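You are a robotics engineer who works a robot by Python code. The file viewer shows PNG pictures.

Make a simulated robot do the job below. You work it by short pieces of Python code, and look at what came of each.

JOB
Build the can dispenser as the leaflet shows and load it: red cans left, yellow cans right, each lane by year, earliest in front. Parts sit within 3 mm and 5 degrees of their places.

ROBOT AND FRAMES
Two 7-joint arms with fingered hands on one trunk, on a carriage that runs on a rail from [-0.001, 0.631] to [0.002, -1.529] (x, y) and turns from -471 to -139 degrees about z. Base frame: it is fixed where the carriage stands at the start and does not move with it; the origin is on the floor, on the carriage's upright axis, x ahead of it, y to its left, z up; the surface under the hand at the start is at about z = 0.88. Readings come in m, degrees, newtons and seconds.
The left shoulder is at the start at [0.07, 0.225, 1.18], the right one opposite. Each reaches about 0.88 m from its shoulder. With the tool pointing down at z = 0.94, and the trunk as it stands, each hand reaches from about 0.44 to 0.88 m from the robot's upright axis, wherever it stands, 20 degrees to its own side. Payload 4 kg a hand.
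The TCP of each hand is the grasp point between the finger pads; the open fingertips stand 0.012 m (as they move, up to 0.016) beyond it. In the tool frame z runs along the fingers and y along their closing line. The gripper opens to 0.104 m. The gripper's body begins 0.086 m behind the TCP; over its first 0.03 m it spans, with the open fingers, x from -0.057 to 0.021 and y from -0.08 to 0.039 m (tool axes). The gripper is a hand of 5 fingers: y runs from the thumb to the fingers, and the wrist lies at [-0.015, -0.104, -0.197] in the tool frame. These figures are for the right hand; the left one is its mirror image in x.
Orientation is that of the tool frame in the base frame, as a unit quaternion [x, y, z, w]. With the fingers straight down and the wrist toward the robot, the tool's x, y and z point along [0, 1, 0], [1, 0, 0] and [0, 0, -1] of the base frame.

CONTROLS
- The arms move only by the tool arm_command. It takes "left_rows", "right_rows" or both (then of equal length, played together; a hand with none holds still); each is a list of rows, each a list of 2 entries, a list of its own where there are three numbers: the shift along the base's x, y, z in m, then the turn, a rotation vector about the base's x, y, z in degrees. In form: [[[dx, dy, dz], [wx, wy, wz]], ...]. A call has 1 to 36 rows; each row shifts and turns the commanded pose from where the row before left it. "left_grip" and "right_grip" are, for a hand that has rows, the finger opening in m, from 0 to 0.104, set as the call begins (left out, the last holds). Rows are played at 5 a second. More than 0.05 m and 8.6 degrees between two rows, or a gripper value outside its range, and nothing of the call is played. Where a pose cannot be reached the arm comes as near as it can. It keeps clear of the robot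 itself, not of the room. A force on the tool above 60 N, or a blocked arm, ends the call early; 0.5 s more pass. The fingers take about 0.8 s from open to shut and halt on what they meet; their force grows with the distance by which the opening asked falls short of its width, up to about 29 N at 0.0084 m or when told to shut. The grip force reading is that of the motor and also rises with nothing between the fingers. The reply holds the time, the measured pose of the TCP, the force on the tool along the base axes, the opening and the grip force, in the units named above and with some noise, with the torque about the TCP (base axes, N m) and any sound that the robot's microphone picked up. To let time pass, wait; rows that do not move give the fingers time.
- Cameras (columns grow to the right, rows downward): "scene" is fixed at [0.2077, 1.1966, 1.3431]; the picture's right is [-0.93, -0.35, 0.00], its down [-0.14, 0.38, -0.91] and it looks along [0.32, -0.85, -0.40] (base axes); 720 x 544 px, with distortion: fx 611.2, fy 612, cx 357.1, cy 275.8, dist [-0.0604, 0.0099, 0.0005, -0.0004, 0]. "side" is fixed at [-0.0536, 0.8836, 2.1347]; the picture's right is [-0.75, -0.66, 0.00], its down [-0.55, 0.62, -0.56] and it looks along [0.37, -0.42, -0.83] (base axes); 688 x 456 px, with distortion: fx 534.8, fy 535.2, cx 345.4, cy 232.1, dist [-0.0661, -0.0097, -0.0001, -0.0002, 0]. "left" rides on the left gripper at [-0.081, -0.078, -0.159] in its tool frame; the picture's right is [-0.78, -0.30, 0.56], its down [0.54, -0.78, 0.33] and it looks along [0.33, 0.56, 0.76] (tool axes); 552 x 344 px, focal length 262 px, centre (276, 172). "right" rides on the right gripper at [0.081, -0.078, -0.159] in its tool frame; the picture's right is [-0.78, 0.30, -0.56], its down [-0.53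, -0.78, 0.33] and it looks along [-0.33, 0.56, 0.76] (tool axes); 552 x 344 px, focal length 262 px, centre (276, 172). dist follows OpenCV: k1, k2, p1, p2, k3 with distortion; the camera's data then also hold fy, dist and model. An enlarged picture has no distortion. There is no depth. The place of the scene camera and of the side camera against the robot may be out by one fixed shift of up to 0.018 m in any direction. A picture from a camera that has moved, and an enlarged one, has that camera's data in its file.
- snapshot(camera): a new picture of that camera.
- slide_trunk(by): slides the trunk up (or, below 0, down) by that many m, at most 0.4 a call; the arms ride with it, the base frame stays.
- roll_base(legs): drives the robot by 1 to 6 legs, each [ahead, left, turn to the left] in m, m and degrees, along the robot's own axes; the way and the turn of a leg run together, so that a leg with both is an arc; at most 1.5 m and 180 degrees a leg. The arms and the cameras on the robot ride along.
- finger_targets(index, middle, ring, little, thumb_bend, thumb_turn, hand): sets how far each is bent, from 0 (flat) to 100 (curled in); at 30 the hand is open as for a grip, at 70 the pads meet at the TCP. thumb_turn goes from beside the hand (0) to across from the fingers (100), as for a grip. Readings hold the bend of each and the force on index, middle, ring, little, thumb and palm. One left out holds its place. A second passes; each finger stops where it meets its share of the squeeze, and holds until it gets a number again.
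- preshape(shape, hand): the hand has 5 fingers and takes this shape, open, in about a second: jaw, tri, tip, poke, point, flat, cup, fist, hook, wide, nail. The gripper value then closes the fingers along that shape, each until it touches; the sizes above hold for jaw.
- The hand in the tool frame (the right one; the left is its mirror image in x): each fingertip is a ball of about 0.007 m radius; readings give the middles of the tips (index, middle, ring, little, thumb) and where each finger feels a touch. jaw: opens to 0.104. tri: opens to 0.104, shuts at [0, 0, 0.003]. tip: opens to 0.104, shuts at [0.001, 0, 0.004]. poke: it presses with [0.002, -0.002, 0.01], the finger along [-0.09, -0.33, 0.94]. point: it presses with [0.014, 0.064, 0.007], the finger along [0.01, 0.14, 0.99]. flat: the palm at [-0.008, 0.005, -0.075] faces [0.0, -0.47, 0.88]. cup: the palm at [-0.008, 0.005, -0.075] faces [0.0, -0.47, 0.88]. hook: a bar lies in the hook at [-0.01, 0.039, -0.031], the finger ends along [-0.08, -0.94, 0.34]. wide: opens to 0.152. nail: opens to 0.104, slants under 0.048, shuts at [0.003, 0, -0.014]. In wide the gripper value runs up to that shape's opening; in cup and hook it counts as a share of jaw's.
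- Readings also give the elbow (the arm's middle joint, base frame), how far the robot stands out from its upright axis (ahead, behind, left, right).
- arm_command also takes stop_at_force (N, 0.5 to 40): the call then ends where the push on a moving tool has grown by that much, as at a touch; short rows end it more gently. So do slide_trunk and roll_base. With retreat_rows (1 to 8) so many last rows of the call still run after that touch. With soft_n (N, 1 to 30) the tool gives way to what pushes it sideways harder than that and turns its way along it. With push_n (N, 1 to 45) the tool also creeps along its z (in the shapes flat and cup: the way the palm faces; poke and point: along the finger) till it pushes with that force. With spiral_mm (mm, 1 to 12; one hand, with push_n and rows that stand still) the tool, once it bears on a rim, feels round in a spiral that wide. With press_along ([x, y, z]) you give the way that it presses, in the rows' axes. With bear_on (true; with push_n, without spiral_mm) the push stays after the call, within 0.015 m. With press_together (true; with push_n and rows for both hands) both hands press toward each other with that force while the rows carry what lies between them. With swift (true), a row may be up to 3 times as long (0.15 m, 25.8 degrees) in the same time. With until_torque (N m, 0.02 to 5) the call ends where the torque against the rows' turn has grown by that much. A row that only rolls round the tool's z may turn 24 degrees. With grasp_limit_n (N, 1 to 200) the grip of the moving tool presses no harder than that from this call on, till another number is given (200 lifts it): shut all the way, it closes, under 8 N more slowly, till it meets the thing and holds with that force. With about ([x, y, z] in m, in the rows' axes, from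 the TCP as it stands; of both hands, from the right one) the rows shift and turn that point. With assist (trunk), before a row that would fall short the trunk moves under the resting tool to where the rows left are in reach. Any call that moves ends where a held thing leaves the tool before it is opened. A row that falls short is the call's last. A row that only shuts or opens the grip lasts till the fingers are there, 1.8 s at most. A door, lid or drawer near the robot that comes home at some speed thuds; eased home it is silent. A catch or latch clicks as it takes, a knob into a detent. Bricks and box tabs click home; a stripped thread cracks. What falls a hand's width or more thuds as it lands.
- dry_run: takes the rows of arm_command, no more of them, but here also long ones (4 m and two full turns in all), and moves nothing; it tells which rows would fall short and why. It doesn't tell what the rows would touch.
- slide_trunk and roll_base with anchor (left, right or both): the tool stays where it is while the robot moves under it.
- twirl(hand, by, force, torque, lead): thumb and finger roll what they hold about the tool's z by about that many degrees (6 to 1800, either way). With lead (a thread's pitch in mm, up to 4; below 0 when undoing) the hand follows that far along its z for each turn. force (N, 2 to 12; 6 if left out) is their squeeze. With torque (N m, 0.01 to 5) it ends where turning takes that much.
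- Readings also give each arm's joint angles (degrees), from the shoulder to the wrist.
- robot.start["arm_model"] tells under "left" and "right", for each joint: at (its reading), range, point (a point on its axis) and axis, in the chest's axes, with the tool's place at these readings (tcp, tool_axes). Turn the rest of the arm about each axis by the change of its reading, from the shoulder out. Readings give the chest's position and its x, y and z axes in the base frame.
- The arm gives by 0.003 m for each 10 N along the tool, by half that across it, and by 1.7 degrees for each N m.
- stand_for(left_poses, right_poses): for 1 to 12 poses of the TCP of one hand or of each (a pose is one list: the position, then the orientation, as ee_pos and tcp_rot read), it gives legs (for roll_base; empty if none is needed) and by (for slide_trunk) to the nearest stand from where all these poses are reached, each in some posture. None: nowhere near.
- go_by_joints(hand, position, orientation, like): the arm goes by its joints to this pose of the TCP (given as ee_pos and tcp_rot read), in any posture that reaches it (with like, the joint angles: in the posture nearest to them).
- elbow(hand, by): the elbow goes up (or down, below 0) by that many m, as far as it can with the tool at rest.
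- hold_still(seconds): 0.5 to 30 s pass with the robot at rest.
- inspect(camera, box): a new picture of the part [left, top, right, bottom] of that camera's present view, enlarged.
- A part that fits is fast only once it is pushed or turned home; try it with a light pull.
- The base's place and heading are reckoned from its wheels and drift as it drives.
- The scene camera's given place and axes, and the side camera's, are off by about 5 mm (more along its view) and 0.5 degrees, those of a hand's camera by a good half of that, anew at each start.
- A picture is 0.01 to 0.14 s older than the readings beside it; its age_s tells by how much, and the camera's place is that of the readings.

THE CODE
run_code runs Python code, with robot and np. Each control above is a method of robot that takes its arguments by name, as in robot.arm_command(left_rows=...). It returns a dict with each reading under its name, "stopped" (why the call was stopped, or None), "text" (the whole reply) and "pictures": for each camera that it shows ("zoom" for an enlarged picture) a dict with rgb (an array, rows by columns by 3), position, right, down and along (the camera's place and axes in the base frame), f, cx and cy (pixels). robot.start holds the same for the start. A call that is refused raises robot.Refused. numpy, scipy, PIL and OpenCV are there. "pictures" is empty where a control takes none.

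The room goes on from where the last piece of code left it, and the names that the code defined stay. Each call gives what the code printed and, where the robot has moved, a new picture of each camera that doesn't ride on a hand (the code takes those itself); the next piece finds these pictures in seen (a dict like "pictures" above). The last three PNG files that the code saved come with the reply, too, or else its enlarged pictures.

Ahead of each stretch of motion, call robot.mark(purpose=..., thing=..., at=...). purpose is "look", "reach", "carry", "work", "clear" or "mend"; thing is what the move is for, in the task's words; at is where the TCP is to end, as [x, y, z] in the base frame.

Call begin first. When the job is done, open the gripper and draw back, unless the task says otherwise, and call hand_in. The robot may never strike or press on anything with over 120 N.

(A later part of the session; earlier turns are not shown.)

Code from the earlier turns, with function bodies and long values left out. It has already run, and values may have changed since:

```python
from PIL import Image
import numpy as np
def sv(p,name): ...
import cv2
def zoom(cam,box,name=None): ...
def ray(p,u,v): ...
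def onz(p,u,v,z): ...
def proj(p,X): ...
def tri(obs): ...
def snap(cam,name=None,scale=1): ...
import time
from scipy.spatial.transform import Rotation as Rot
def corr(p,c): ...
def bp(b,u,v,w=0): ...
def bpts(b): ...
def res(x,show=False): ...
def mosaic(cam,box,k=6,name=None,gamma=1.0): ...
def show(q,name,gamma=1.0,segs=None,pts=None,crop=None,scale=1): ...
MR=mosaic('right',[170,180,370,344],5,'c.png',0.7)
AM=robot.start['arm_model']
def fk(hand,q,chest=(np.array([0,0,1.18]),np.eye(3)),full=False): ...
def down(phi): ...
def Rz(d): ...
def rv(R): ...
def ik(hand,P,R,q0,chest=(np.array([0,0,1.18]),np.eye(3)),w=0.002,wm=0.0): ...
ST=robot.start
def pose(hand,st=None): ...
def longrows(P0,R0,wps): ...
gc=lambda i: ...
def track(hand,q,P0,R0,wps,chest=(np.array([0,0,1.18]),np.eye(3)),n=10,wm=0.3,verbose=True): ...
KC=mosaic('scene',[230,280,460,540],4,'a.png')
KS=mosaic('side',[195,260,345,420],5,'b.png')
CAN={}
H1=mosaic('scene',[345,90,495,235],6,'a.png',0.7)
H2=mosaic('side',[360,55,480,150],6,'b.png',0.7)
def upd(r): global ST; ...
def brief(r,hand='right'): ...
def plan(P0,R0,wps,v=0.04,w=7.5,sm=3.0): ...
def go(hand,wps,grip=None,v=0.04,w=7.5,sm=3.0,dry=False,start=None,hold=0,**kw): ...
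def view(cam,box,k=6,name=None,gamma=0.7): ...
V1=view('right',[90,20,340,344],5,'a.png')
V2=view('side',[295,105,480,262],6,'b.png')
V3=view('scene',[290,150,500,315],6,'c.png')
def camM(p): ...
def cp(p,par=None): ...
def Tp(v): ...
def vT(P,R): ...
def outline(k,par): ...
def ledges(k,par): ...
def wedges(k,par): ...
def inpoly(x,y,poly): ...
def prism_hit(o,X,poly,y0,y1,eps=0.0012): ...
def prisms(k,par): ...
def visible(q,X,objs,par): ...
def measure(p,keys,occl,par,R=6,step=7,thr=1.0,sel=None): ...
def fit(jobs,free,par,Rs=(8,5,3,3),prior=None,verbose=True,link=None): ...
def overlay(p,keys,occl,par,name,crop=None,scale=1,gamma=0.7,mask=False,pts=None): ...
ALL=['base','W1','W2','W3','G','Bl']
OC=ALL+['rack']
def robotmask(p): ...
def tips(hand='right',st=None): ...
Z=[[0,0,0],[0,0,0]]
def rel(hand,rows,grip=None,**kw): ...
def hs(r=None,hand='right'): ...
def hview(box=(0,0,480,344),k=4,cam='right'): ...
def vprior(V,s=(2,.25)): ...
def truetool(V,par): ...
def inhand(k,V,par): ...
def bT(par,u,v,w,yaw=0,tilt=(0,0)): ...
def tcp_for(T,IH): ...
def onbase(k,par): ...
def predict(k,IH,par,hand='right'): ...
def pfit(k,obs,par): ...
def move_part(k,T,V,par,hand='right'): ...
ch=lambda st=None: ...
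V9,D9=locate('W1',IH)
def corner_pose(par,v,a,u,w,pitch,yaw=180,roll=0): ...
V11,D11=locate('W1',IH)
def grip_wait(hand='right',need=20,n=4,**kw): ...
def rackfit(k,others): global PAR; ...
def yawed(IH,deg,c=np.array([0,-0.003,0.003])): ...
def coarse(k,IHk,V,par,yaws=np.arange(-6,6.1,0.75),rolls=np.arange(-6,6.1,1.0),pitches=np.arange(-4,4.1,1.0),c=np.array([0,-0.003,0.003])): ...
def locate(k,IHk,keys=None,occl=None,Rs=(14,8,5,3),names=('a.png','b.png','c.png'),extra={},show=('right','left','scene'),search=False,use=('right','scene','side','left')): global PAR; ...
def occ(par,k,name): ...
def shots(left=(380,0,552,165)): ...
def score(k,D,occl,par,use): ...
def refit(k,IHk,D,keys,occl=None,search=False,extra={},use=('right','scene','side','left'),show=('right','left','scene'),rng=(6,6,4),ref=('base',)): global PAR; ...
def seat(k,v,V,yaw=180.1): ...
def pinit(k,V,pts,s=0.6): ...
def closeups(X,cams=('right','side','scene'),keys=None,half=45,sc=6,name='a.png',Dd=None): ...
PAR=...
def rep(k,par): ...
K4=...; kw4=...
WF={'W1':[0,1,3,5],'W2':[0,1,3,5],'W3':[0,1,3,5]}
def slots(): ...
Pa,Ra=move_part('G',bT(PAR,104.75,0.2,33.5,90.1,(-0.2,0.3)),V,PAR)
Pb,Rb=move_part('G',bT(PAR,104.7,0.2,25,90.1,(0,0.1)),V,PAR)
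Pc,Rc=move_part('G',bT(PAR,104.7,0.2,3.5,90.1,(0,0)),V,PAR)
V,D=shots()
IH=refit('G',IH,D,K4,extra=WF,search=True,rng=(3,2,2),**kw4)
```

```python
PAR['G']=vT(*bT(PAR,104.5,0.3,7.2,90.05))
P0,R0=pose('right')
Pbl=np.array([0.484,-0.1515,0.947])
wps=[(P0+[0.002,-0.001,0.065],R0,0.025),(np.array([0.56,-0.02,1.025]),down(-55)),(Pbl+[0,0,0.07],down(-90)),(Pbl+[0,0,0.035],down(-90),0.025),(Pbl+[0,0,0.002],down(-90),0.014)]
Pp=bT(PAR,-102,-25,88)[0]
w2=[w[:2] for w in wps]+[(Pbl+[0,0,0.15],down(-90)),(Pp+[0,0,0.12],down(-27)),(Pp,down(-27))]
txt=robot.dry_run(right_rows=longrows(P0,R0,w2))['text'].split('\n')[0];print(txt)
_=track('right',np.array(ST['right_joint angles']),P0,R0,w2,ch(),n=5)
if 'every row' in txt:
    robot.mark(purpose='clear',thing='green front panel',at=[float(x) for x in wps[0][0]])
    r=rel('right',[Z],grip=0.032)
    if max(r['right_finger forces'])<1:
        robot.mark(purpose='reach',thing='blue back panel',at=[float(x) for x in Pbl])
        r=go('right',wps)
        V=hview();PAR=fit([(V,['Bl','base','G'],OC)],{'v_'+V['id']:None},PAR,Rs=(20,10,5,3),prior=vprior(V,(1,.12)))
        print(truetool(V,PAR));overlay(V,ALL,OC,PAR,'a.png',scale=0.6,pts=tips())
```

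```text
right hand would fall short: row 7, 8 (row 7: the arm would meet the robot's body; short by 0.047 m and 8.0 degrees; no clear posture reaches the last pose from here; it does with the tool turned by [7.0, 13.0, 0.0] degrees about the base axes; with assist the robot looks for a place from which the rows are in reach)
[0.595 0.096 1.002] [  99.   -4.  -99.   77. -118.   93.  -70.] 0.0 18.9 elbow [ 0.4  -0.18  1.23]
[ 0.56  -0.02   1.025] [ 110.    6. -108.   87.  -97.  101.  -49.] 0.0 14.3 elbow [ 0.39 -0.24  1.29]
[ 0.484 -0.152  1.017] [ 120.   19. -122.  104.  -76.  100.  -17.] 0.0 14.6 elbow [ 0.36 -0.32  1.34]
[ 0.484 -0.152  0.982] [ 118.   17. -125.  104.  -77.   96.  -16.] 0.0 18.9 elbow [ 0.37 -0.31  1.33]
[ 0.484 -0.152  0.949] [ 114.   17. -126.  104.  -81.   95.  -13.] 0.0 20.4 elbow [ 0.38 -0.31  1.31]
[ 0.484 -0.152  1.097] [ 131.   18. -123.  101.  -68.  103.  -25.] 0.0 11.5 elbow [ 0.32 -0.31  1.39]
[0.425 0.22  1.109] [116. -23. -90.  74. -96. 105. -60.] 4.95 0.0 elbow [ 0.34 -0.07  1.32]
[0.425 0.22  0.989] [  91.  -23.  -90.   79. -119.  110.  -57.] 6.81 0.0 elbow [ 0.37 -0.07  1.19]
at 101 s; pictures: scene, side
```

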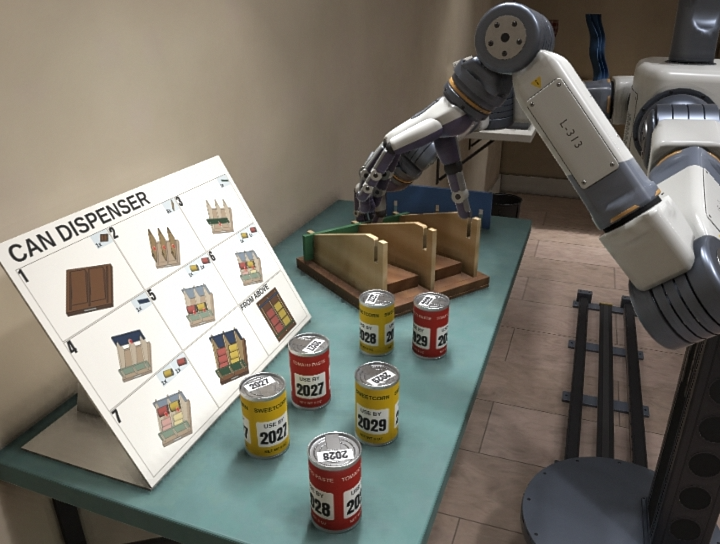

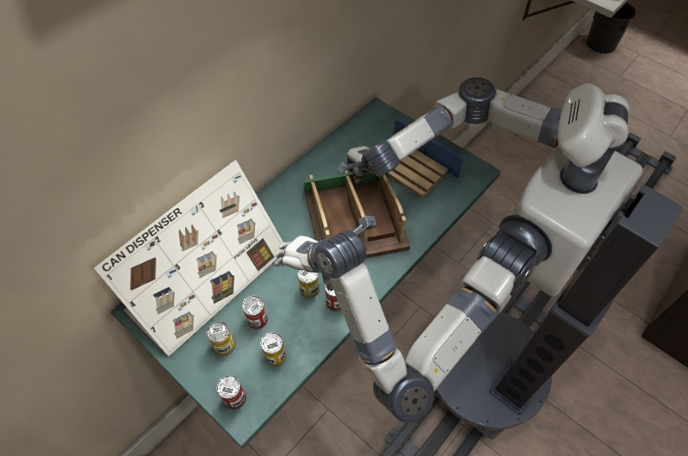

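```python
def lerp3(a,b,c,w):
    """closed (0), at 0.053, open (0.104)"""
    return np.array([np.interp(w,[0,0.053,0.104],[a[i],b[i],c[i]]) for i in range(3)])
def chain(ps,rs,n=3):
    out=[]
    for i in range(len(ps)-1):
        for t in np.arange(n)/n: out.append(np.r_[ps[i]*(1-t)+ps[i+1]*t,rs[i]*(1-t)+rs[i+1]*t])
    return out+[np.r_[ps[-1],rs[-1]]]
def handmodel(w,mirror=False):
    S=[];N=[]
    F={'index':[((6,7,4),(6,33,4),(6,59,3)),((8,14,-11),(8,36,-13),(8,58,-14)),((8.5,21,-34),(8.5,37,-36),(8.5,52,-38)),((9,28,-78),)*3],
       'middle':[((-11,7,4),(-11,33,4),(-11,59,4)),((-11,23,-6),(-11,44,-10),(-11,63,-14)),((-11,37,-30),(-11,50,-35),(-11,62,-40)),((-11,31,-80),)*3],
       'ring':[((-27,8,0),(-27,34,0),(-28,60,0)),((-28,22,-11),(-28,43,-14),(-28,62,-17)),((-29,33,-33),(-29,47,-37),(-29,59,-42)),((-29,28,-81),)*3],
       'little':[((-42,10,-12),(-43,35,-13),(-43,57,-19)),((-44,17,-24),(-44,36,-26),(-44,53,-31)),((-45,22,-42),(-45,35,-44),(-45,46,-47)),((-46,21,-82),)*3],
       'thumb':[((0,-8,3),(0,-34,3),(0,-60,2)),((0,-19,-17),(0,-38,-18),(0,-56,-20)),((-1,-33,-50),(-1,-43,-52),(-1,-52,-54)),((-2,-42,-92),)*3]}
    Rr={'index':[7,8.5,9.5,10],'middle':[7,8.5,9.5,10],'ring':[7,8.5,9.5,10],'little':[6.5,7.5,8.5,10],'thumb':[8,10.5,12,18]}
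    for k in F:
        c=chain([lerp3(*p,w) for p in F[k]],Rr[k]);S+=c;N+=[k]*len(c)
    for x0,x1 in((8,2),(-11,-11),(-28,-22),(-45,-35)):
        c=chain([np.array([x0,22.,-87]),np.array([(x0+x1)/2,-15.,-106]),np.array([x1,-48.,-128])],[13,16,20]);S+=c;N+=['palm']*len(c)
    S+=[np.array([-15,-68,-150,38.]),np.array([-15,-85,-172,42.]),np.array([-15,-104,-197,58.]),np.array([81,-80,-162,22.]),np.array([50,-84,-170,12.])];N+=['wrist']*3+['cam']*2
    S=np.array(S,float)/1000
    if mirror: S[:,0]*=-1
    return S,np.array(N)
def drawhand(p,P,R,w,name,mirror=False,crop=None,scale=1):
    q=cp(p);S,N=handmodel(w,mirror);X=S[:,:3]@R.T+P;im=np.ascontiguousarray((255*(np.asarray(p['rgb'])/255.)**0.7).astype(np.uint8))
    m=np.zeros(im.shape[:2],np.uint8)
    for n in set(N):
        m[:]=0
        for u,x,r_ in zip(proj(q,X[N==n]),X[N==n],S[N==n,3]):
            cv2.circle(m,(int(u[0]),int(u[1])),int(r_*q['f']/((x-q['position'])@q['along'])),1,-1)
        cs,_=cv2.findContours(m,cv2.RETR_LIST,cv2.CHAIN_APPROX_NONE);cv2.drawContours(im,cs,-1,(255,255,0) if n in('thumb','little','wrist') else (0,255,255),1)
    if crop: im=im[crop[1]:crop[3],crop[0]:crop[2]]
    Image.fromarray(im).resize((int(im.shape[1]*scale),int(im.shape[0]*scale))).save(name)
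PL,RL=pose('left',robot.start)
drawhand(H1,PL,RL,0.104,'a.png',True)
drawhand(H2,*pose('right',robot.start),0.104,'b.png',scale=1.3)
drawhand(D9['scene'],*truetool(V9,PAR),0.002,'c.png',crop=[100,0,700,620],scale=1.5)
```

```text
at 101 s; pictures: a.png, b.png, c.png
```

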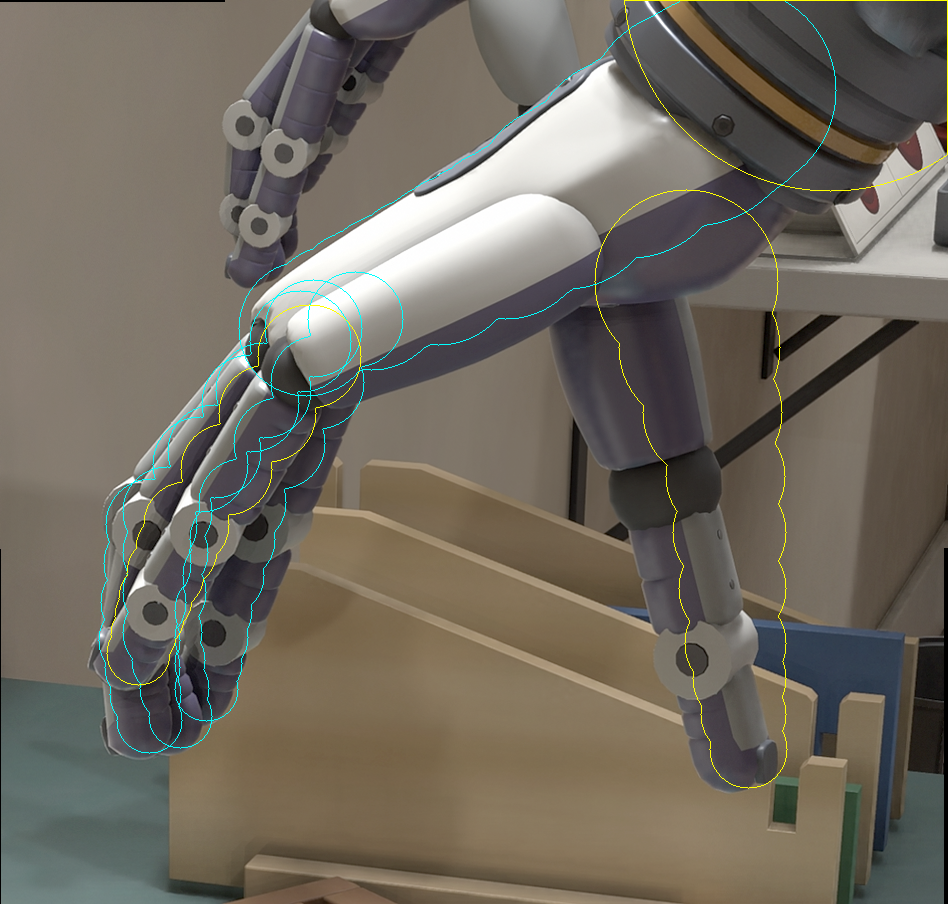

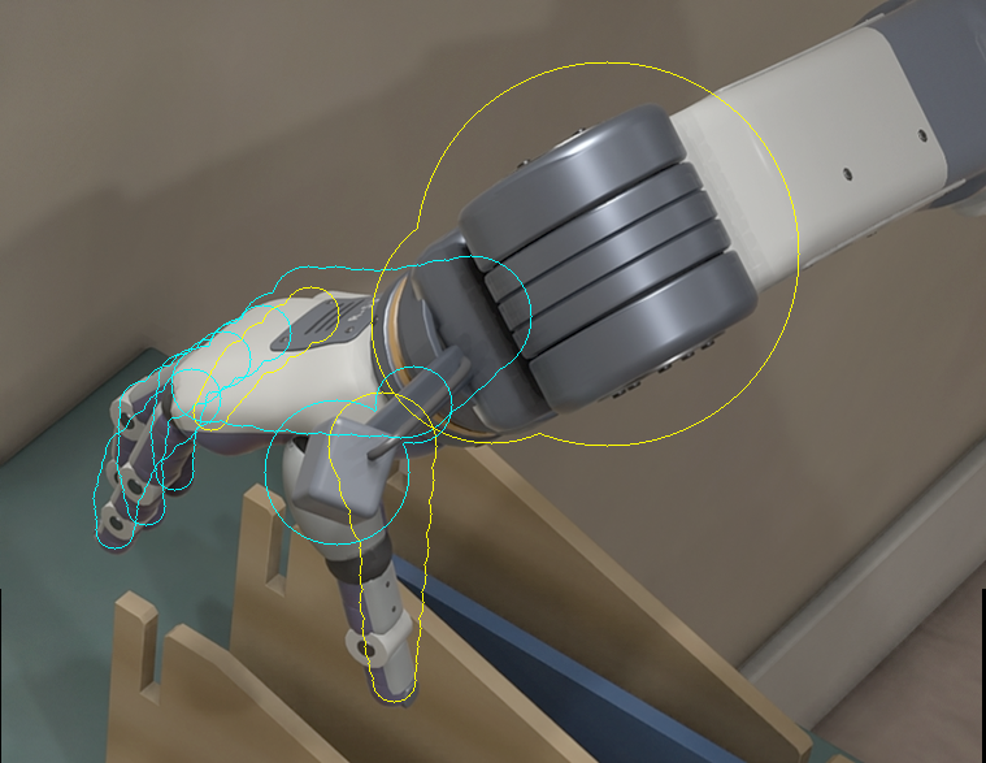

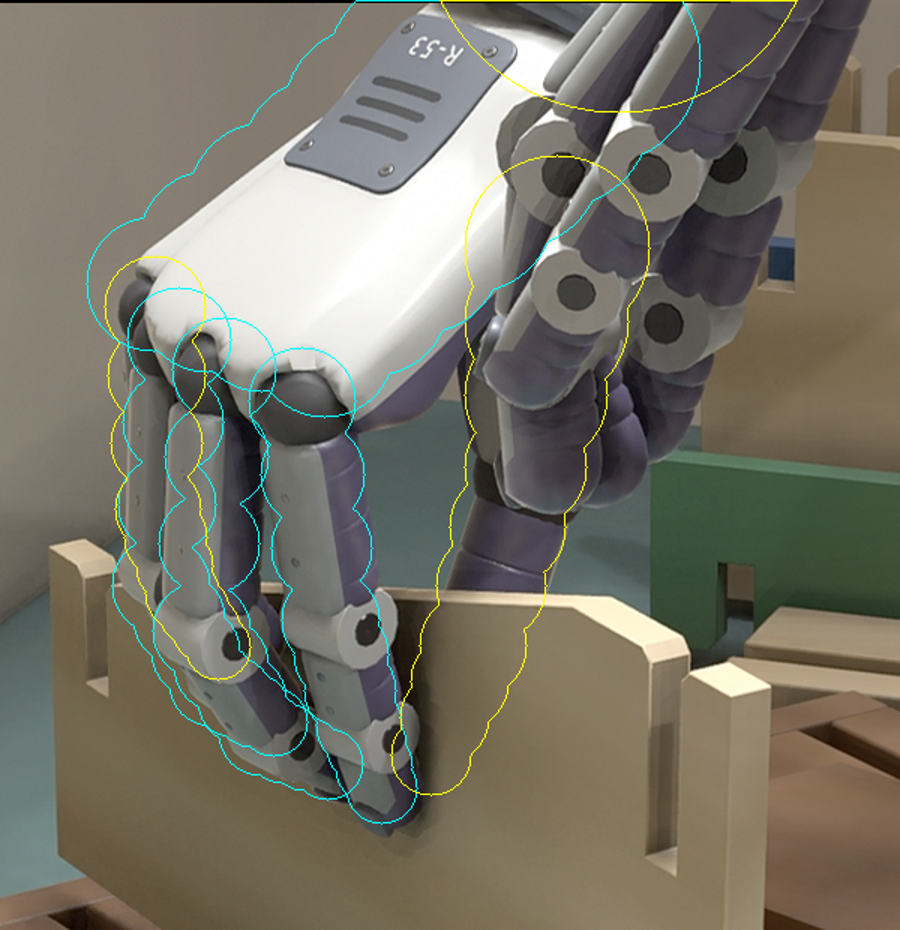

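```python
def intool(P,R,obs):
    X,e=tri([(cp(p),u,v) for p,u,v in obs]);return (R.T@(X-P)*1000).round(1),e
Pv,Rv=truetool(V11,PAR)
print('closed IP hub',intool(Pv,Rv,[(V11,643/.6,572/.6),(D11['left'],336/.8,180/.8)]))
P_,R_=truetool(V1,PAR)
print('0.04 IP hub',intool(P_,R_,[(V1,869,1237),(V2,637,255)]))
print('0.04 MCP',intool(P_,R_,[(V1,1075,1275),(V2,619,206),(V3,778,25)]))
P_,R_=pose('right',robot.start)
print('open IP hub',intool(P_,R_,[(MR,418,567),(H2,367/1.3,650/1.3)]))
print('open MCP',intool(P_,R_,[(MR,655,490),(H2,361/1.3,560/1.3)]))
def onx(p,P,R,u,v,x):
    o,d=ray(cp(p),u,v);o=R.T@(o-P);d=R.T@d;return ((o+d*(x-o[0])/d[0])*1000).round(1)
for n,u,v,x in(('tip',727,757,0),('IP',706,662,0),('MCP',665,487,0),('base',620,310,0),('little PIP hub',203,535,.053),('little DIP hub',155,612,.051),('little tip',128,660,.0434),('little MCP',295,372,.046),('heel',690,255,0.025)): print(n,onx(H1,PL,RL,u,v,x))
ZL=view('left',[400,0,552,165],6,'a.png');ZS=view('side',[325,115,440,215],6,'b.png')
```

```text
closed IP hub (array([ 10.7, -20.4, -19.8]), [0.0004, 0.0004])
0.04 IP hub (array([ -1.8, -30.7,  -3.2]), [0.0046, 0.0046])
0.04 MCP (array([  0.5, -41.5, -47.1]), [0.0004, 0.0008, 0.0008])
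open IP hub (array([  9. , -53.1, -14.8]), [0.0, 0.0])
open MCP (array([  1.3, -41.7, -43.9]), [0.0004, 0.0004])
tip [  0.  -55.8   4.1]
IP [ -0.  -50.2 -15.5]
MCP [  0.  -39.8 -50.7]
base [  0.  -28.8 -85.3]
little PIP hub [ 53.   39.9 -47.3]
little DIP hub [ 51.   50.5 -30.3]
little tip [ 43.4  59.  -17.5]
little MCP [ 46.   23.8 -78.8]
heel [  25.   -47.  -101.4]
at 101 s; pictures: a.png, b.png
```

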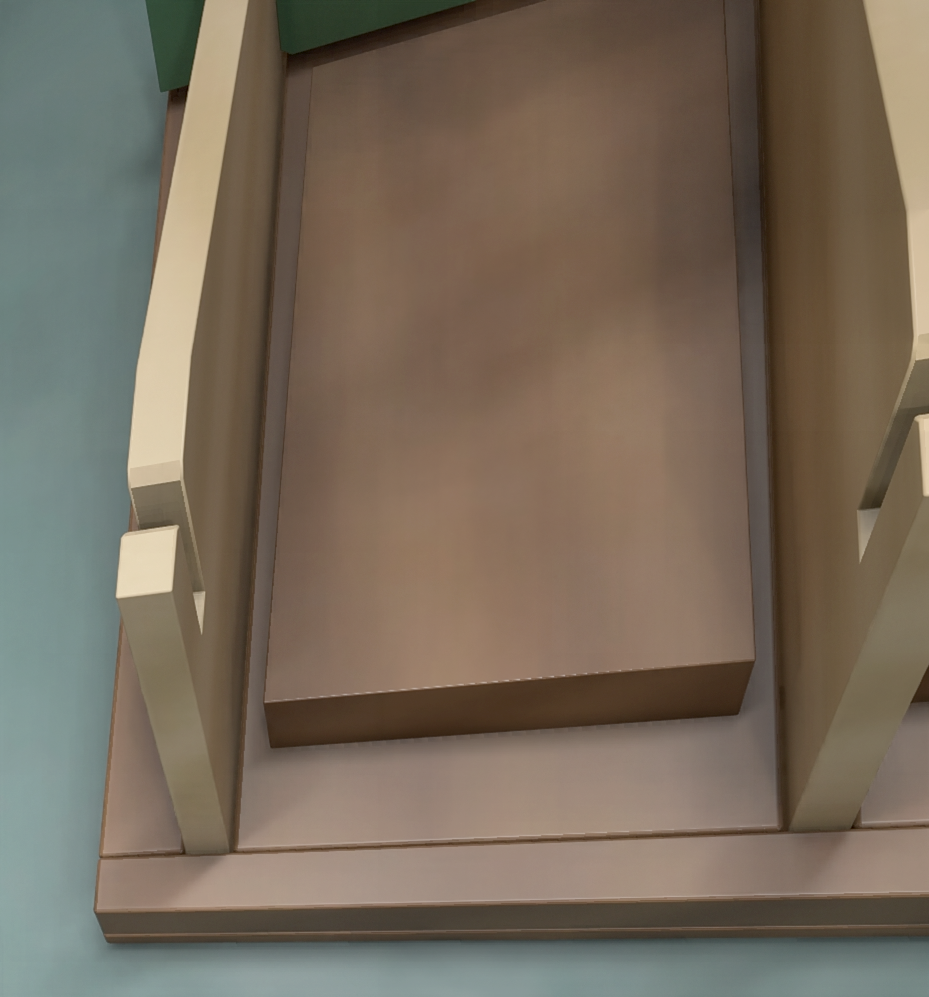

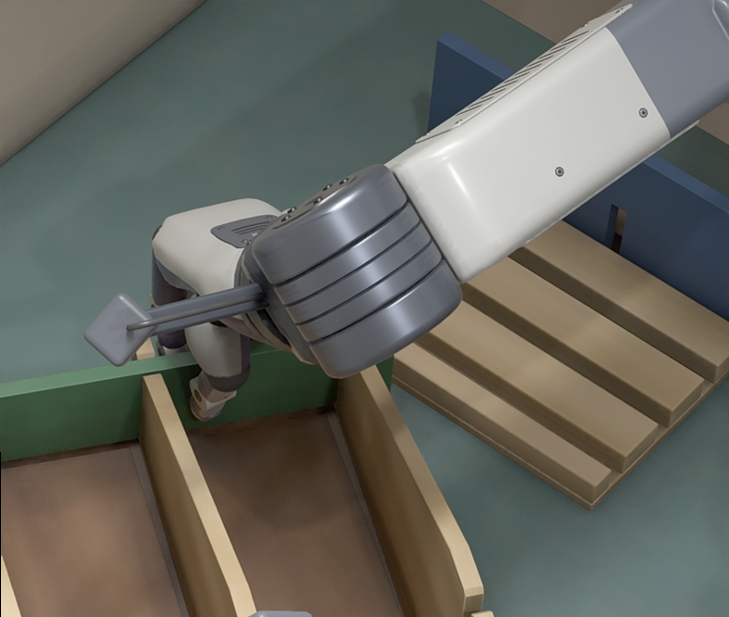

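```python
def handmodel(w,mirror=False):
    S=[];N=[]
    F={'index':[((6,7,4),(6,33,4),(6,59,3)),((8,14,-11),(8,36,-13),(8,58,-14)),((8.5,21,-34),(8.5,37,-36),(8.5,50,-38)),((8,26,-75),)*3],
       'middle':[((-11,7,4),(-11,33,4),(-11,59,4)),((-11,23,-6),(-11,44,-10),(-11,63,-14)),((-11,37,-30),(-11,50,-35),(-11,62,-40)),((-11,31,-77),)*3],
       'ring':[((-27,8,0),(-27,34,0),(-28,60,0)),((-28,22,-11),(-28,43,-14),(-28,62,-17)),((-29,33,-33),(-29,47,-37),(-29,59,-42)),((-29,28,-79),)*3],
       'little':[((-42,10,-12),(-43,35,-13),(-43,57,-19)),((-44,17,-24),(-44,35,-26),(-44,51,-31)),((-45,22,-42),(-45,32,-44),(-45,41,-47)),((-46,23,-79),)*3],
       'thumb':[((0,-8,3),(0,-34,3),(0,-60,2)),((0,-20,-19),(0,-39,-16),(0,-53,-15)),((0,-37,-47),(0,-41.5,-47),(0,-42,-46)),((0,-29,-85),)*3]}
    Rr={'index':[7,8.5,9.5,10],'middle':[7,8.5,9.5,10],'ring':[7,8.5,9.5,10],'little':[6.5,7.5,8.5,11],'thumb':[7.5,10.5,12,17]}
    for k in F:
        c=chain([lerp3(*p,w) for p in F[k]],Rr[k]);S+=c;N+=[k]*len(c)
    for x0,x1 in((8,0),(-11,-11),(-28,-22),(-45,-32)):
        c=chain([np.array([x0,20.,-83]),np.array([(x0+x1)/2,-15.,-101]),np.array([x1,-48.,-118])],[13,17,22]);S+=c;N+=['palm']*len(c)
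    S+=[np.array([-15,-68,-150,38.]),np.array([-15,-85,-172,42.]),np.array([-15,-104,-197,52.]),np.array([81,-80,-162,20.]),np.array([50,-84,-170,12.])];N+=['wrist']*3+['cam']*2
    S=np.array(S,float)/1000
    if mirror: S[:,0]*=-1
    return S,np.array(N)
kc,ks=cp(KC),cp(KS)
for k,(a,b) in dict(Y28=((614,90),(591,84)),R27=((342,268),(319,239)),Y29=((615,391),(412,423)),Y27=((157,437),(146,373)),R28=((444,695),(196,645))).items():
    X,e=tri([(kc,*a),(ks,*b)]);CAN[k]=X;print(k,X,e)
zt=np.mean([CAN[k][2] for k in CAN if k!='R29']);CAN['R29']=onz(kc,832,101,zt);print(CAN['R29'])
TZ=0.879;CR=0.0265;CH=0.083
def sdbox(X,c,h,R=np.eye(3)):
    d=np.abs((X-c)@R)-h;return np.linalg.norm(np.maximum(d,0),axis=1)+np.minimum(d.max(1),0)
def sdcyl(X,c,ax,r=CR,h=CH/2):
    Y=X-c;a=Y@ax;d=np.stack([np.linalg.norm(Y-np.outer(a,ax),axis=1)-r,np.abs(a)-h],1);return np.linalg.norm(np.maximum(d,0),axis=1)+np.minimum(d.max(1),0)
def sdpoly(X,poly,y0,y1):
    p=np.array(poly);Q=X[:,[0,2]];d=np.full(len(X),1e9)
    for a,b in zip(p,np.roll(p,-1,0)):
        e=b-a;t=np.clip((Q-a)@e/(e@e),0,1);d=np.minimum(d,np.linalg.norm(Q-a-np.outer(t,e),axis=1))
    d=np.where(inpoly(Q[:,0],Q[:,1],poly),-d,d);D2=np.stack([d,np.abs(X[:,1]-(y0+y1)/2)-(y1-y0)/2],1)
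    return np.linalg.norm(np.maximum(D2,0),axis=1)+np.minimum(D2.max(1),0)
Rl=Rot.from_euler('y',np.degrees(np.arctan2(0.147,0.264)),degrees=True).as_matrix()
def world(standing,lying=(),parts=('base','W1','W2','W3','G','Bl')):
    Wd={'table':lambda X:sdbox(X,np.array([0.5535,0.287,TZ-0.02]),np.array([0.2505,0.547,0.02])),
        'leaflet':lambda X:sdbox(X,np.array([0.67,0.598,1.013]),np.array([0.003,0.21,0.152]),Rl),'roomwall':lambda X:0.81-X[:,0]}
    for k in standing: Wd[k]=lambda X,k=k:sdcyl(X,np.r_[CAN[k][:2],TZ+CH/2],np.array([0,0,1.]))
    for i,(u,v) in enumerate(lying):
        P,R=bT(PAR,u,v,canw(u));Wd['can%d'%i]=lambda X,P=P,R=R:sdcyl(X,P,R[:,1])
    for k in parts:
        P,R=Tp(PAR[k+'f'] if k=='Bl' and 'Blf' in PAR else PAR[k]);pr=prisms(k,PAR)
        Wd[k]=lambda X,P=P,R=R,pr=pr:np.min([sdpoly((X-P)@R,*p) for p in pr],0)
    return Wd
canw=lambda u:26.6+(100.8-u)*0.1094
PAR['Blf']=vT(*bT(PAR,-105.6,0.3,25.7,90))
def clear(P,R,w,Wd,extra=None,skip=()):
    S,N=handmodel(w);X=S[:,:3]@R.T+P;r=S[:,3]
    if extra is not None: X=np.r_[X,extra[:,:3]];r=np.r_[r,extra[:,3]];N=np.r_[N,['arm']*len(extra)]
    out=[]
    for k,f in Wd.items():
        if k in skip: continue
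        d=f(X)-r;i=d.argmin();out.append((round(float(d[i])*1000,1),k,str(N[i])))
    return sorted(out)
def sidegrip(psi,beta):
    f=np.array([np.cos(np.radians(psi)),np.sin(np.radians(psi)),0]);up=np.array([0,0,1.]);b=np.radians(beta)
    z=np.cos(b)*f-np.sin(b)*up;x=np.sin(b)*f+np.cos(b)*up;return np.stack([x,np.cross(z,x),z],1),f
def pickpose(k,psi,beta=20,s=0.006,d=0.0):
    R,f=sidegrip(psi,beta);return np.r_[CAN[k][:2],TZ+CH/2+s]+f*d,R
ORDER=['R27','Y27','R28','Y28','R29','Y29']
for i,k in enumerate(ORDER):
    Wd=world(ORDER[i+1:]);print(k,' '.join(f"{psi}:{clear(*pickpose(k,psi),0.075,Wd,skip=('table',))[0][0]:.0f}" for psi in range(-40,181,10)))
print(clear(*pickpose('R27',60),0.075,world(ORDER[1:]))[:4])
```

```text
Y28 [0.4602 0.4362 0.9629] [0.0007, 0.0007]
R27 [0.4997 0.5901 0.9645] [0.0005, 0.0005]
Y29 [0.3956 0.6274 0.9642] [0.0005, 0.0005]
Y27 [0.5098 0.6939 0.9645] [0.0005, 0.0005]
R28 [0.3926 0.7664 0.9634] [0.0003, 0.0003]
[0.383  0.4198 0.9639]
R27 -40:-31 -30:-34 -20:-34 -10:-40 0:-38 10:-28 20:-13 30:6 40:17 50:23 60:12 70:-20 80:-34 90:-34 100:-36 110:-36 120:-24 130:-6 140:9 150:-21 160:-48 170:-43 180:-38
Y27 -40:-2 -30:-12 -20:-27 -10:-42 0:-35 10:-15 20:-6 30:-15 40:-27 50:-44 60:-33 70:-17 80:5 90:11 100:-18 110:-25 120:-7 130:9 140:-0 150:-30 160:-54 170:-40 180:-29
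R28 -40:72 -30:67 -20:63 -10:59 0:54 10:48 20:41 30:36 40:33 50:28 60:18 70:8 80:2 90:-8 100:-21 110:-38 120:-36 130:-22 140:1 150:25 160:46 170:23 180:5
Y28 -40:-34 -30:-28 -20:-32 -10:-31 0:-30 10:-30 20:-25 30:-26 40:-26 50:-27 60:-19 70:-13 80:-8 90:-9 100:-27 110:-52 120:-55 130:-33 140:-33 150:-45 160:-35 170:2 180:-3
R29 -40:16 -30:50 -20:85 -10:87 0:82 10:76 20:71 30:66 40:61 50:56 60:49 70:43 80:38 90:31 100:12 110:-19 120:-40 130:-45 140:-52 150:-38 160:-32 170:-56 180:-19
Y29 -40:165 -30:171 -20:178 -10:185 0:192 10:184 20:177 30:171 40:165 50:160 60:156 70:150 80:145 90:139 100:124 110:88 120:57 130:35 140:34 150:45 160:43 170:21 180:2
[(5.9, 'table', 'little'), (11.6, 'R29', 'wrist'), (23.8, 'Y28', 'palm'), (27.0, 'Y29', 'thumb')]
at 101 s; pictures: none, as the robot has not moved
```

```python
Wd=world(['R29','Y29'])
for beta in(20,25,30,35,40):
    for w in(0.064,):
        res=[(clear(*pickpose('Y28',psi,beta),w,Wd,skip=('table',))[:2],psi) for psi in range(-100,200,3)]
        res.sort(key=lambda x:-x[0][0][0]);sel=[]
        for r_ in res:
            if all(abs(r_[1]-s_[1])>20 for s_ in sel): sel.append(r_)
        print(beta,w,sel[:4])
def placepose(u,v,beta,s=0.006,d=0.0,lift=0,lean=0,cantilt=0):
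    """tool pose with the can's middle at (u,v), lid toward +v"""
    C,Rb=bT(PAR,u,v,canw(u)+lift)
    Rc=Rb@Rot.from_euler('yx',[lean,cantilt],degrees=True).as_matrix()
    ax=Rc[:,1];f=-Rc[:,2];b=np.radians(beta)
    z=np.cos(b)*f-np.sin(b)*ax;x=np.sin(b)*f+np.cos(b)*ax
    return C+ax*s+f*d,np.stack([x,np.cross(z,x),z],1)
U1,U2,U3=73.5,20.9,-31.7
for beta in(15,20,25,30,35):
    for nm,u,ly,lift in(('1',36,[],0),('2',-8,[(U1,51)],0),('3',-44,[(U1,51),(U2,51)],12)):
        Wd=world([],ly);best=max(((clear(*placepose(u,51+dv,beta,s,0,lift),0.058,Wd)[:3],s,dv) for s in(-0.006,-0.003,0,0.003,0.006,0.009,0.012) for dv in(0,)),key=lambda x:x[0][0][0])
        print(beta,nm,best)
```

```text
20 0.064 [([(13.7, 'W1', 'wrist'), (14.3, 'leaflet', 'wrist')], 173), ([(7.0, 'R29', 'index'), (9.9, 'leaflet', 'wrist')], -94), ([(-3.7, 'R29', 'middle'), (28.0, 'Y29', 'wrist')], -73), ([(-4.7, 'base', 'little'), (-4.1, 'W1', 'palm')], 86)]
25 0.064 [([(13.9, 'leaflet', 'wrist'), (22.9, 'W1', 'wrist')], 176), ([(7.5, 'R29', 'index'), (10.3, 'leaflet', 'wrist')], -97), ([(-2.1, 'R29', 'middle'), (39.7, 'Y29', 'wrist')], -76), ([(-4.5, 'W1', 'palm'), (-3.5, 'R29', 'thumb')], 86)]
30 0.064 [([(21.8, 'leaflet', 'wrist'), (22.5, 'W1', 'wrist')], 176), ([(8.1, 'R29', 'index'), (11.3, 'leaflet', 'wrist')], -100), ([(-0.2, 'R29', 'middle'), (53.1, 'Y29', 'wrist')], -79), ([(-4.6, 'W1', 'palm'), (-3.6, 'R29', 'thumb')], 86)]
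35 0.064 [([(23.6, 'W1', 'wrist'), (29.3, 'leaflet', 'wrist')], 176), ([(8.0, 'R29', 'index'), (20.0, 'leaflet', 'wrist')], -100), ([(-0.1, 'R29', 'middle'), (60.3, 'Y29', 'wrist')], -79), ([(-4.3, 'W1', 'palm'), (-3.6, 'R29', 'thumb')], 86)]
40 0.064 [([(28.8, 'leaflet', 'wrist'), (33.9, 'W1', 'wrist')], 179), ([(7.9, 'R29', 'index'), (28.4, 'leaflet', 'wrist')], -100), ([(0.0, 'R29', 'middle'), (63.0, 'Y29', 'palm')], -79), ([(-3.6, 'W1', 'palm'), (-3.5, 'R29', 'thumb')], 86)]
15 1 ([(6.7, 'G', 'middle'), (7.8, 'W2', 'little'), (12.1, 'W1', 'thumb')], 0.006, 0)
15 2 ([(6.8, 'can0', 'middle'), (7.7, 'W2', 'little'), (8.4, 'W1', 'thumb')], 0.006, 0)
15 3 ([(-1.1, 'can1', 'index'), (1.7, 'W2', 'little'), (3.6, 'Bl', 'thumb')], 0, 0)
20 1 ([(6.8, 'G', 'middle'), (7.0, 'W2', 'little'), (8.9, 'W1', 'thumb')], 0.003, 0)
20 2 ([(5.0, 'W1', 'thumb'), (7.0, 'W2', 'little'), (7.1, 'can0', 'middle')], 0.003, 0)
20 3 ([(-1.2, 'can1', 'index'), (1.0, 'W2', 'little'), (3.6, 'Bl', 'thumb')], -0.003, 0)
25 1 ([(5.2, 'W1', 'thumb'), (6.5, 'W2', 'little'), (6.8, 'G', 'middle')], 0, 0)
25 2 ([(3.5, 'W2', 'little'), (4.5, 'W1', 'thumb'), (7.4, 'can0', 'middle')], -0.003, 0)
25 3 ([(-1.4, 'can1', 'index'), (0.5, 'W2', 'little'), (3.6, 'Bl', 'thumb')], -0.006, 0)
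30 1 ([(3.6, 'W2', 'little'), (4.0, 'W1', 'thumb'), (6.7, 'G', 'middle')], -0.006, 0)
30 2 ([(-0.2, 'W1', 'thumb'), (3.3, 'W2', 'little'), (7.6, 'can0', 'middle')], -0.006, 0)
30 3 ([(-1.5, 'can1', 'index'), (2.8, 'W1', 'thumb'), (3.3, 'W2', 'little')], -0.006, 0)
35 1 ([(-2.2, 'W1', 'thumb'), (6.5, 'G', 'middle'), (7.1, 'W2', 'little')], -0.006, 0)
35 2 ([(-6.8, 'W1', 'thumb'), (6.3, 'W2', 'little'), (7.8, 'can0', 'middle')], -0.006, 0)
35 3 ([(-3.3, 'W1', 'thumb'), (-1.6, 'can1', 'index'), (3.6, 'Bl', 'thumb')], -0.006, 0)
at 101 s; pictures: none, as the robot has not moved
```

```python
def bfk(hand,Q):
    m=AM[hand];n=len(Q);R=np.tile(np.eye(3),(n,1,1));t=np.zeros((n,3));pts=[];axs=[]
    for i in range(7):
        a=np.array(m['axis'][i],float);a/=np.linalg.norm(a);p=np.array(m['point'][i])
        pts.append(R@p+t);axs.append(R@a)
        th=np.radians(Q[:,i]-m['at'][i])[:,None,None];K=np.array([[0,-a[2],a[1]],[a[2],0,-a[0]],[-a[1],a[0],0]])
        Ri=np.eye(3)+np.sin(th)*K+(1-np.cos(th))*(K@K)
        t=np.einsum('nij,nj->ni',R,p-Ri@p)+t;R=R@Ri
    return R@np.array(m['tcp'])+t,R@np.array(m['tool_axes']).T,np.stack(pts,1),np.stack(axs,1)
def bik(hand,P,R,Q,it=60,center=True):
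    """P,R in the chest's axes"""
    rg=np.array(AM[hand]['range']);Q=Q.copy()
    for k in range(it):
        p,A,pts,axs=bfk(hand,Q);E=R@A.transpose(0,2,1)
        w=Rot.from_matrix(E).as_rotvec();e=np.c_[P-p,0.2*w]
        J=np.concatenate([np.cross(axs,p[:,None]-pts),0.2*axs],2).transpose(0,2,1)
        Ji=J.transpose(0,2,1)@np.linalg.inv(J@J.transpose(0,2,1)+1e-4*np.eye(6))
        dq=np.degrees(np.einsum('nij,nj->ni',Ji,e))
        if center and k<it-8:
            g=6*(np.exp(-(Q-rg[:,0])/15)-np.exp(-(rg[:,1]-Q)/15));dq+=g-np.einsum('nij,nj->ni',Ji@J,g)
        Q=np.clip(Q+dq*np.minimum(1,20/np.abs(dq).max(1,keepdims=True).clip(1e-9)),rg[:,0],rg[:,1])
    p,A,pts,axs=bfk(hand,Q);err=np.linalg.norm(P-p,axis=1)*1000+np.degrees(np.linalg.norm(Rot.from_matrix(R@A.transpose(0,2,1)).as_rotvec(),axis=1))*3
    return Q,err,np.minimum(Q-rg[:,0],rg[:,1]-Q).min(1),pts
def bodygap(pts):
    """forearm and wrist against a box for the trunk (chest axes)"""
    X=np.concatenate([pts[:,3:4]*(1-t)+pts[:,5:6]*t for t in(0,.25,.5,.75,1)]+[pts[:,1:2]*0.4+pts[:,3:4]*0.6],1);n=len(X)
    d=np.minimum(sdbox(X.reshape(-1,3),np.array([0.03,0,-0.08]),np.array([0.11,0.14,0.2])),np.linalg.norm(X.reshape(-1,3)-[0.07,0.225,0],axis=1)-0.08)
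    return d.reshape(n,-1).min(1)-0.055
POSES={}
for w in(88,200):
    for ph in(-25,-31): POSES[('blue',w,ph)]=(bT(PAR,-102,-25,w)[0],down(ph))
for v in(51,-51):
    for u,lf in((36,0),(-44,12)):
        P,R=placepose(u,v,18,0.004,0,lf);POSES[('put',u,v,0)]=(P,R);POSES[('put',u,v,1)]=(P+[0,0,0.12],R)
PS={'R27':(42,50,56),'Y27':(84,90,130),'R28':(0,20,40,55,150,160),'R29':(0,30,50,70,85),'Y29':(30,50,70,90,110,150)}
for k in PS:
    for psi in PS[k]: POSES[(k,psi)]=pickpose(k,psi,18)
stands=[(ys,h,dz) for ys in(0.2,0.3,0.4,0.5,0.6) for h in(-20,-10,0,10,20,30,40) for dz in(0,0.1,0.2)]
keys=list(POSES);seeds=np.array([[90,10,-95,90,-110,80,-70],[60,20,-60,90,-60,70,-30],[40,20,-30,90,-40,60,0],[80,10,-70,90,0,60,-100],[60,30,-50,90,-120,60,20.]])
Pl=[];Rl_=[];Q0=[]
for ys,h,dz in stands:
    Rc=Rz(h);c=np.array([0,ys,1.18+dz])
    for k in keys:
        for s_ in seeds: Pl.append(Rc.T@(POSES[k][0]-c));Rl_.append(Rc.T@POSES[k][1]);Q0.append(s_)
t0=time.time();Q,err,mg,pts=bik('right',np.array(Pl),np.array(Rl_),np.array(Q0));print(time.time()-t0)
gap=bodygap(pts);sc=np.where(err<2,np.minimum(mg,gap*400),-err/5).reshape(len(stands),len(keys),len(seeds));Q=Q.reshape(len(stands),len(keys),len(seeds),7)
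best=sc.max(2);out=[]
for i,s_ in enumerate(stands):
    g={}
    for j,k in enumerate(keys): g.setdefault(k[0],[]).append((round(best[i,j]),k[1:]))
    m={k:(min(v) if k in('blue','put') else max(v)) for k,v in g.items()};out.append((min(x[0] for x in m.values()),s_,m))
out.sort(key=lambda x:-x[0])
for o in out[:14]: print(o)
```

```text
24.267507076263428
(14, (0.6, -10, 0), {'blue': (14, (88, -31)), 'put': (19, (-44, -51, 1)), 'R27': (16, (42,)), 'Y27': (23, (90,)), 'R28': (15, (150,)), 'R29': (18, (85,)), 'Y29': (30, (110,))})
(11, (0.6, -10, 0.1), {'blue': (14, (200, -31)), 'put': (24, (-44, -51, 1)), 'R27': (14, (42,)), 'Y27': (28, (90,)), 'R28': (11, (150,)), 'R29': (33, (85,)), 'Y29': (35, (110,))})
(10, (0.6, 0, 0.2), {'blue': (10, (200, -31)), 'put': (14, (-44, -51, 0)), 'R27': (16, (56,)), 'Y27': (36, (90,)), 'R28': (11, (150,)), 'R29': (40, (70,)), 'Y29': (35, (90,))})
(8, (0.6, 0, 0.1), {'blue': (8, (200, -31)), 'put': (19, (-44, -51, 1)), 'R27': (15, (42,)), 'Y27': (29, (90,)), 'R28': (13, (150,)), 'R29': (29, (85,)), 'Y29': (34, (110,))})
(7, (0.6, -10, 0.2), {'blue': (16, (200, -31)), 'put': (22, (-44, -51, 0)), 'R27': (16, (56,)), 'Y27': (32, (90,)), 'R28': (7, (55,)), 'R29': (44, (70,)), 'Y29': (34, (90,))})
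(7, (0.6, 0, 0), {'blue': (7, (88, -31)), 'put': (11, (-44, -51, 1)), 'R27': (14, (50,)), 'Y27': (19, (90,)), 'R28': (15, (150,)), 'R29': (14, (85,)), 'Y29': (23, (110,))})
(3, (0.6, -20, 0), {'blue': (22, (88, -31)), 'put': (26, (-44, -51, 1)), 'R27': (17, (42,)), 'Y27': (26, (90,)), 'R28': (3, (150,)), 'R29': (24, (85,)), 'Y29': (34, (110,))})
(2, (0.5, 0, 0), {'blue': (2, (88, -25)), 'put': (12, (-44, -51, 1)), 'R27': (17, (50,)), 'Y27': (21, (130,)), 'R28': (15, (150,)), 'R29': (8, (85,)), 'Y29': (28, (110,))})
(2, (0.5, 0, 0.1), {'blue': (2, (200, -25)), 'put': (16, (-44, -51, 1)), 'R27': (15, (50,)), 'Y27': (20, (90,)), 'R28': (10, (150,)), 'R29': (24, (85,)), 'Y29': (40, (110,))})
(2, (0.6, 10, 0), {'blue': (2, (88, -31)), 'put': (5, (-44, -51, 1)), 'R27': (12, (50,)), 'Y27': (18, (130,)), 'R28': (15, (150,)), 'R29': (11, (85,)), 'Y29': (17, (110,))})
(2, (0.6, 10, 0.1), {'blue': (2, (200, -31)), 'put': (14, (-44, 51, 1)), 'R27': (13, (42,)), 'Y27': (25, (90,)), 'R28': (14, (150,)), 'R29': (26, (85,)), 'Y29': (31, (110,))})
(1, (0.5, -10, 0), {'blue': (10, (88, -25)), 'put': (19, (-44, -51, 1)), 'R27': (16, (56,)), 'Y27': (20, (90,)), 'R28': (1, (150,)), 'R29': (13, (85,)), 'Y29': (35, (110,))})
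(1, (0.6, -20, 0.2), {'blue': (24, (200, -31)), 'put': (21, (-44, -51, 0)), 'R27': (15, (56,)), 'Y27': (21, (90,)), 'R28': (1, (55,)), 'R29': (35, (70,)), 'Y29': (40, (90,))})
(-1, (0.6, -20, 0.1), {'blue': (22, (200, -31)), 'put': (29, (-44, -51, 0)), 'R27': (14, (56,)), 'Y27': (27, (90,)), 'R28': (-1, (40,)), 'R29': (32, (85,)), 'Y29': (30, (90,))})
at 101 s; pictures: none, as the robot has not moved
```

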